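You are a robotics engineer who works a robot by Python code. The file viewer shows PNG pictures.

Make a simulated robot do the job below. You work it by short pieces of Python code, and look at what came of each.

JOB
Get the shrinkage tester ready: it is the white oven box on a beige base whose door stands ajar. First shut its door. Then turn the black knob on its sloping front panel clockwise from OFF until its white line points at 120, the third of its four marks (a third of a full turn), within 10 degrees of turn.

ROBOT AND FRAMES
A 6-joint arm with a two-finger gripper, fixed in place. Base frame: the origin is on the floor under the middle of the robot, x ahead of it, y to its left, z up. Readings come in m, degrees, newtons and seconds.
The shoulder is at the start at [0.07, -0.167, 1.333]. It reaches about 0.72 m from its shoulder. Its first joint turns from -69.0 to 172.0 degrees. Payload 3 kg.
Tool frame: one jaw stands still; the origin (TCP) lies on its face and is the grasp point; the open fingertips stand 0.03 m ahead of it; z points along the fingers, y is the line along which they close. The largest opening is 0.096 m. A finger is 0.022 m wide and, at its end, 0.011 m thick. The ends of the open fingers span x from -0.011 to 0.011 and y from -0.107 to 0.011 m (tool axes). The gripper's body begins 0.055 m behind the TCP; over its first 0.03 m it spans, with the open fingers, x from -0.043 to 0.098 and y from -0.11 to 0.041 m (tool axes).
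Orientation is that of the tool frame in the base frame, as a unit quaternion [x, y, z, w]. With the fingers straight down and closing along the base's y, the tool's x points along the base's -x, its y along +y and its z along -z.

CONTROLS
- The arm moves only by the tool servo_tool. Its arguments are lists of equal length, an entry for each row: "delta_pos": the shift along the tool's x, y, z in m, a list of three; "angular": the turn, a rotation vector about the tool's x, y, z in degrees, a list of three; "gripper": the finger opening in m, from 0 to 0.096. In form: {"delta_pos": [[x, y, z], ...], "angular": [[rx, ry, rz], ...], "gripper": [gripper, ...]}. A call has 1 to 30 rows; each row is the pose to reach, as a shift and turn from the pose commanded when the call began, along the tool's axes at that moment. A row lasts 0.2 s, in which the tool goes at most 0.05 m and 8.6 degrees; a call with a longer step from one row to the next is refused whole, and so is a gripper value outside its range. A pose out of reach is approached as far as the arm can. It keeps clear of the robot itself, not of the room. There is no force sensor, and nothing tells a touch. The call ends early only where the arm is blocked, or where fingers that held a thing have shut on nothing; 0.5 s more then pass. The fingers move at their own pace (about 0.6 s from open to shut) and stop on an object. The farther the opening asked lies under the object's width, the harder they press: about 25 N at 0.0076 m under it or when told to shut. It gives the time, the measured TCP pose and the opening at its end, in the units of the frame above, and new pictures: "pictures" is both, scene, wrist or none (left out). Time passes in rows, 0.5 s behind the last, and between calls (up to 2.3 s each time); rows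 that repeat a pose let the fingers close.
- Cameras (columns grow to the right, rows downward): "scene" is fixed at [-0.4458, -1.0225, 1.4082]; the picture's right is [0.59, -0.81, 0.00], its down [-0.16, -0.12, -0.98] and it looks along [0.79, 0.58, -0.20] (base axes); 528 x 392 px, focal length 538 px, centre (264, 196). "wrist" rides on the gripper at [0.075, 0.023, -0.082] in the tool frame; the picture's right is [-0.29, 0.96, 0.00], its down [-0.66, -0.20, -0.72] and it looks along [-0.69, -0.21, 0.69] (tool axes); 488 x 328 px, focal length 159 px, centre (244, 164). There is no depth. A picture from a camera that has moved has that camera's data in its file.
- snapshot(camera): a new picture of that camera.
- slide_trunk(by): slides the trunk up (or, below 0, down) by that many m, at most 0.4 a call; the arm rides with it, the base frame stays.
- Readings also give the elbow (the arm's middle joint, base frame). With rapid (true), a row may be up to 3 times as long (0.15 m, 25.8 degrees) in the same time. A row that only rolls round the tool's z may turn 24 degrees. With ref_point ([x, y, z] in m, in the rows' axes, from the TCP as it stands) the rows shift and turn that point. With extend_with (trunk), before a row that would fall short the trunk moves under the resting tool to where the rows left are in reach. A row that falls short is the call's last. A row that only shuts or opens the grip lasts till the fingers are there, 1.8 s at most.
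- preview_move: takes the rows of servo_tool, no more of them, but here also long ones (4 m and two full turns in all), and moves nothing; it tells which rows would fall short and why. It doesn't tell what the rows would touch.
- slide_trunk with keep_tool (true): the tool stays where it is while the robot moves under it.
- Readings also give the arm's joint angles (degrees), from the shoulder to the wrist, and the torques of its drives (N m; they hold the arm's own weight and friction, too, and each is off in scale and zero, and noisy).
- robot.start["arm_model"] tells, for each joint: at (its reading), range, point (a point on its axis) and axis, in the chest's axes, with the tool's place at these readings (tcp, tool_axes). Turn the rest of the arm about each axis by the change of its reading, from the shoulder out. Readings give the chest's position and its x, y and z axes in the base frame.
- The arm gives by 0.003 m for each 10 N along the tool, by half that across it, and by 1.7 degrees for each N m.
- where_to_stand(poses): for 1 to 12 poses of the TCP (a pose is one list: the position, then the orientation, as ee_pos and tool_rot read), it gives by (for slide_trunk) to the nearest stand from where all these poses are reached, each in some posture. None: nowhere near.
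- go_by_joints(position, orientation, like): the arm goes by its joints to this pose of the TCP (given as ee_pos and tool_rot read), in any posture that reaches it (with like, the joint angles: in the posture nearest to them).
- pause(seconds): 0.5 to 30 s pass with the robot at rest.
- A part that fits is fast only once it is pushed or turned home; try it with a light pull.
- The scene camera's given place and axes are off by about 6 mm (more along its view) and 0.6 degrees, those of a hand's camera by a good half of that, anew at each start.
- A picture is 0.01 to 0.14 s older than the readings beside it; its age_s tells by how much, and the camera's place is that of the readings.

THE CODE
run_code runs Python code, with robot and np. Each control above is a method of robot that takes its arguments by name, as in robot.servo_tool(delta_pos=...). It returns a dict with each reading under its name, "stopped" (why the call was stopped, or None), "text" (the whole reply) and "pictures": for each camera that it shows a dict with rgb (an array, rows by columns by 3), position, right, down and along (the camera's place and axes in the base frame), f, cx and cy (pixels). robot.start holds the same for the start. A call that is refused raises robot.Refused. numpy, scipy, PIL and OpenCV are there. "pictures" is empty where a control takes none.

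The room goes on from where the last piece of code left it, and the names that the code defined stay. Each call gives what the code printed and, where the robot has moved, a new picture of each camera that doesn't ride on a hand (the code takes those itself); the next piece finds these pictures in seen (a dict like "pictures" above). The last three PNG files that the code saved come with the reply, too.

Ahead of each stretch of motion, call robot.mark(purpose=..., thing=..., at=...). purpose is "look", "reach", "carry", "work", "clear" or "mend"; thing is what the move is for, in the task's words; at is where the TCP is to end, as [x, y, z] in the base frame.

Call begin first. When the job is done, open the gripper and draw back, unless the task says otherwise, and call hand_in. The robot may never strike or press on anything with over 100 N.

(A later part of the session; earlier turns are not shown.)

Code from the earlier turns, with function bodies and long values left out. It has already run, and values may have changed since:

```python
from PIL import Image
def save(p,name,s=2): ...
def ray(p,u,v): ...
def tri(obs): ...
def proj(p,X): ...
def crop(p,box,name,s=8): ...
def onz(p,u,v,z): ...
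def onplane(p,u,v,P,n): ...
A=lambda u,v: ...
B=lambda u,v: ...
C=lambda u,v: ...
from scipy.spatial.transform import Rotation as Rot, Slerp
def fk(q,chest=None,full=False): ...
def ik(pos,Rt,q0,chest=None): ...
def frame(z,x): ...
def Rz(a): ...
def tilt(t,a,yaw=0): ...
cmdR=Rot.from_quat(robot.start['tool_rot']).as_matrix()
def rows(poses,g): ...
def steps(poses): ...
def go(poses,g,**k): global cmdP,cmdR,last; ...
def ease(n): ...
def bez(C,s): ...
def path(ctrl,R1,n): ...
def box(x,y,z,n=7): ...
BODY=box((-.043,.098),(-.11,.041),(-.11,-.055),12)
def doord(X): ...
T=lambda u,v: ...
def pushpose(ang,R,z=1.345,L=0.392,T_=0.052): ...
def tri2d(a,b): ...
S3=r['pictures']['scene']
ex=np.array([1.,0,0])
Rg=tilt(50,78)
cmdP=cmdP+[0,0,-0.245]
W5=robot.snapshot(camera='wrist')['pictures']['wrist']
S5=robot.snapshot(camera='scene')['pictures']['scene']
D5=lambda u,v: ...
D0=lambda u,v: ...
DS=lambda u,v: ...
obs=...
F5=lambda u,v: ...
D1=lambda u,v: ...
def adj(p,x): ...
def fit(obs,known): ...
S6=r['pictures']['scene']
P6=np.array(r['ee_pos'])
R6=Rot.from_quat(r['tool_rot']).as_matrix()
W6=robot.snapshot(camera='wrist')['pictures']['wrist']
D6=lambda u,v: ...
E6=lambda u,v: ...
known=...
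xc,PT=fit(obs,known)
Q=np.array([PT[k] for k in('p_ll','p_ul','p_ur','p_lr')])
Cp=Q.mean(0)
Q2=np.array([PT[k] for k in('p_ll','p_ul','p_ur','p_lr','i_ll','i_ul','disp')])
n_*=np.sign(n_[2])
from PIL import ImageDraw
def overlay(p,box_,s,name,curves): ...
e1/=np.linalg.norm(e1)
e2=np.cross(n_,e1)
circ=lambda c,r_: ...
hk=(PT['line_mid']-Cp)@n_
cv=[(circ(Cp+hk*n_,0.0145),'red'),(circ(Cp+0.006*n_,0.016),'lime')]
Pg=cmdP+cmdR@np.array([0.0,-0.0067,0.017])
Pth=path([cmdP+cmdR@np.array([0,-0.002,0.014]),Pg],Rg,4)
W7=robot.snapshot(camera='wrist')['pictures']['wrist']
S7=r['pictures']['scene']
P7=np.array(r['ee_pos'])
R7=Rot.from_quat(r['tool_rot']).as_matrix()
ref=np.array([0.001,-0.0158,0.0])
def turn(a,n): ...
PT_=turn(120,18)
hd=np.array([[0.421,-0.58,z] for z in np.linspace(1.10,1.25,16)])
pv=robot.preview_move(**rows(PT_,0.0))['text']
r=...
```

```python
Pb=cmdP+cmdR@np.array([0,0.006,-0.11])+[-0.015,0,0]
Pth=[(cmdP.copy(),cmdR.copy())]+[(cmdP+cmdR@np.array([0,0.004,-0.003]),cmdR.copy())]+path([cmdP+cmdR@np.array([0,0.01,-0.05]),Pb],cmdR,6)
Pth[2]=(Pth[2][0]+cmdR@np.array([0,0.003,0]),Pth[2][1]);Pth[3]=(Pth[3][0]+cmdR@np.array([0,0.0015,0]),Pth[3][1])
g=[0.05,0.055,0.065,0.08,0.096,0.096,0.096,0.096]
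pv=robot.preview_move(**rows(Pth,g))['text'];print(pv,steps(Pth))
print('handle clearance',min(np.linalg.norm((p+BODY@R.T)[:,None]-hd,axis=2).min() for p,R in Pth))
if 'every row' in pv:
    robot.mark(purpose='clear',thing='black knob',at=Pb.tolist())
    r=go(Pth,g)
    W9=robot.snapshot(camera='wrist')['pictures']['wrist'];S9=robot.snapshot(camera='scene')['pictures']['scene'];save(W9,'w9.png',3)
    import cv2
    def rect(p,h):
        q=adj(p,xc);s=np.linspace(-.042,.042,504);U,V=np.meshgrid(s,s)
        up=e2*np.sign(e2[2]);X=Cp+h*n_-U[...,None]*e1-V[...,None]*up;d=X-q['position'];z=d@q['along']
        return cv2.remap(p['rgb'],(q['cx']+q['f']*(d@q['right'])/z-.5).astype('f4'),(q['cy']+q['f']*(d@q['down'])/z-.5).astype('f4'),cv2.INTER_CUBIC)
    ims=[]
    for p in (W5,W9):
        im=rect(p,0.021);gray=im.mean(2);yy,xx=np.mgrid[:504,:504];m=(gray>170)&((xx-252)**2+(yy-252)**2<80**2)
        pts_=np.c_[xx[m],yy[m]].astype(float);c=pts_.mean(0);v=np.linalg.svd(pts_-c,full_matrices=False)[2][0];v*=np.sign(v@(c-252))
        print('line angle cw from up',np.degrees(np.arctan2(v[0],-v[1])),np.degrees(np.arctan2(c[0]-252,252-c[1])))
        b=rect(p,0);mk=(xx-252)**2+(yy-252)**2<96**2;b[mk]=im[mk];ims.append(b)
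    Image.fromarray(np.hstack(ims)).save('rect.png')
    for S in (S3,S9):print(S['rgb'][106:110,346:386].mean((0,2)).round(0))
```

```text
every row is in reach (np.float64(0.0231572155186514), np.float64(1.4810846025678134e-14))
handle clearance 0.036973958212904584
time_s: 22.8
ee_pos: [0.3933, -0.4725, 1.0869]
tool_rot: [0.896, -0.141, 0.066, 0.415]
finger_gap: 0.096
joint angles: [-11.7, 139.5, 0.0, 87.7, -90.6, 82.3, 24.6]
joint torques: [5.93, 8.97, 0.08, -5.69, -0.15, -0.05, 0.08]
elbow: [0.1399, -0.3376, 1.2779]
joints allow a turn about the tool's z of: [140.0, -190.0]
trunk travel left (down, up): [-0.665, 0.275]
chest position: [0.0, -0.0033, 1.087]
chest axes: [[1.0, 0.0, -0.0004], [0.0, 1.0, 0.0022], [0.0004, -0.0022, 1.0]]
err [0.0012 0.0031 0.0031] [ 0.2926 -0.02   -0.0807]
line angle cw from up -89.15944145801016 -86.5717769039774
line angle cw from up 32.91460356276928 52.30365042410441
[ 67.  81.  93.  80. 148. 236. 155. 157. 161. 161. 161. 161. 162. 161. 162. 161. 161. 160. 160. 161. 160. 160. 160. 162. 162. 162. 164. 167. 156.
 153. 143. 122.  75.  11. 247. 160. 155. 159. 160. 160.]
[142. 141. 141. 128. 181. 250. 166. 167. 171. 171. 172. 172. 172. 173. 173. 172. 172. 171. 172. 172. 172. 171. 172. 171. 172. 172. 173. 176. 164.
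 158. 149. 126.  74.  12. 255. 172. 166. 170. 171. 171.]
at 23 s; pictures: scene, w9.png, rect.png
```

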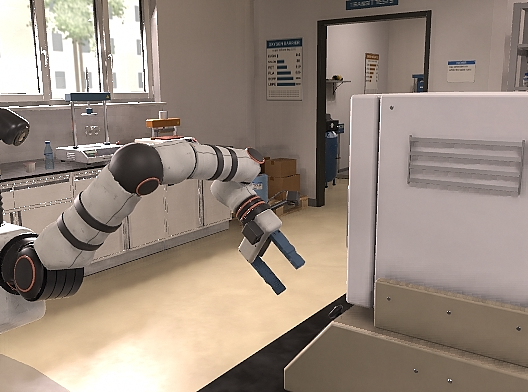

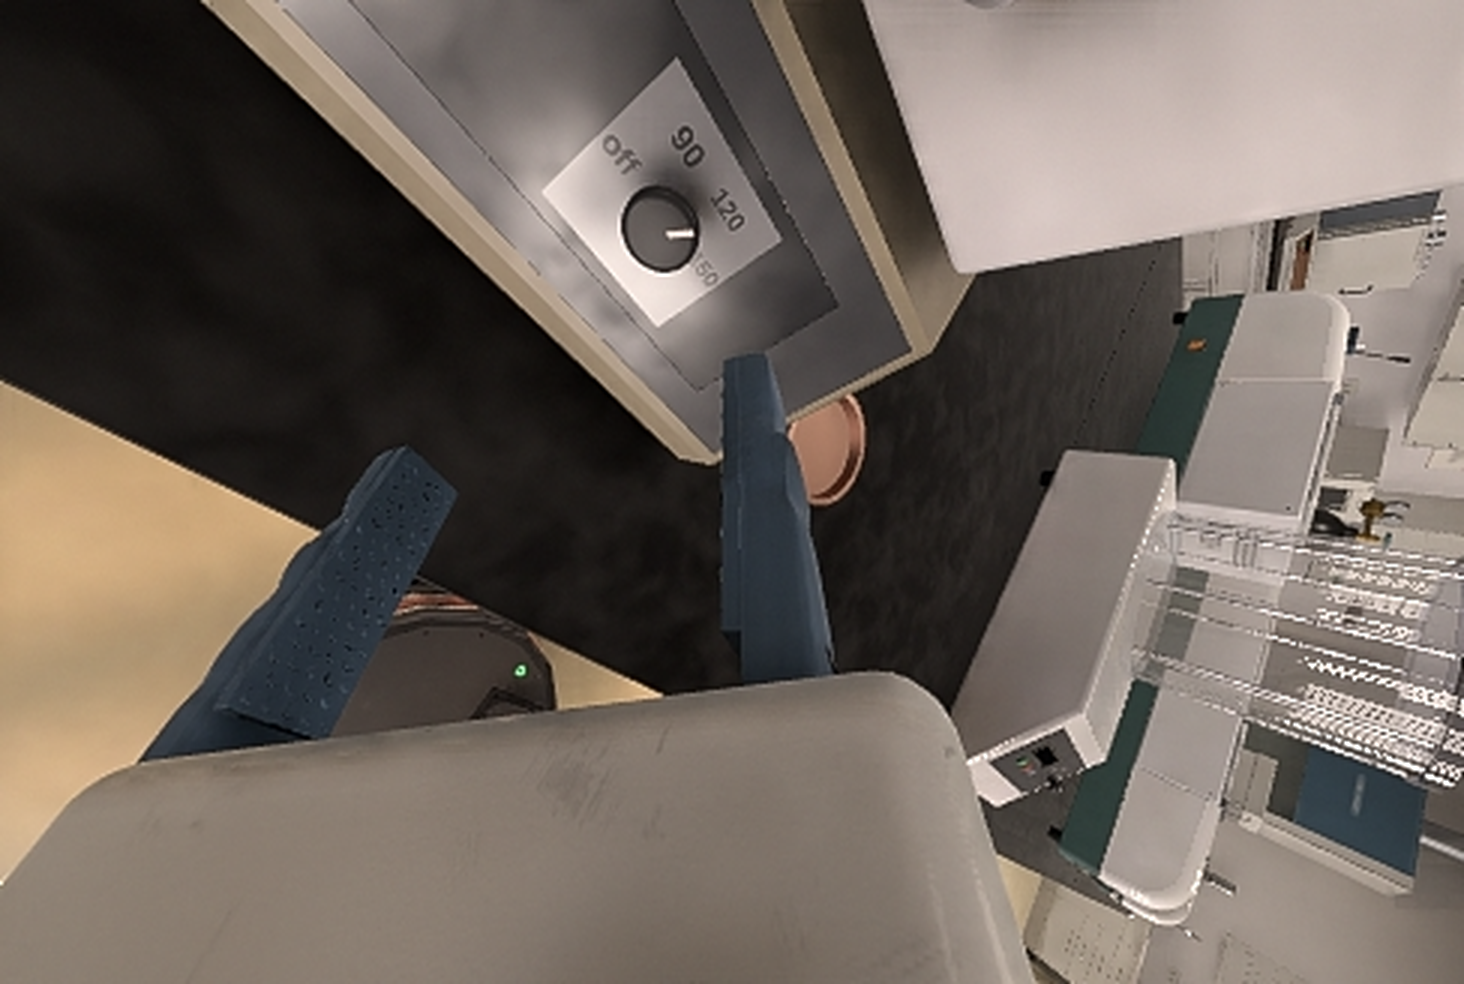

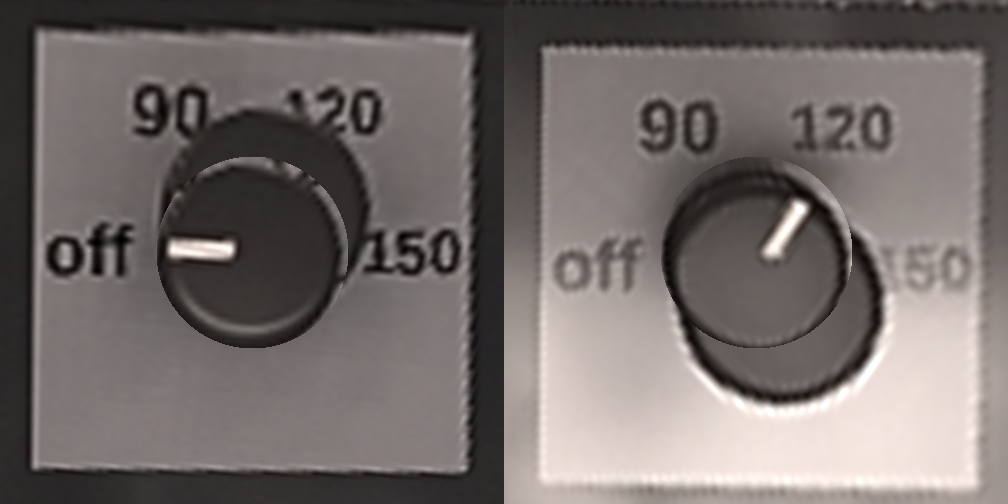

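Request:
hand_in()

```text
Handed in.
```

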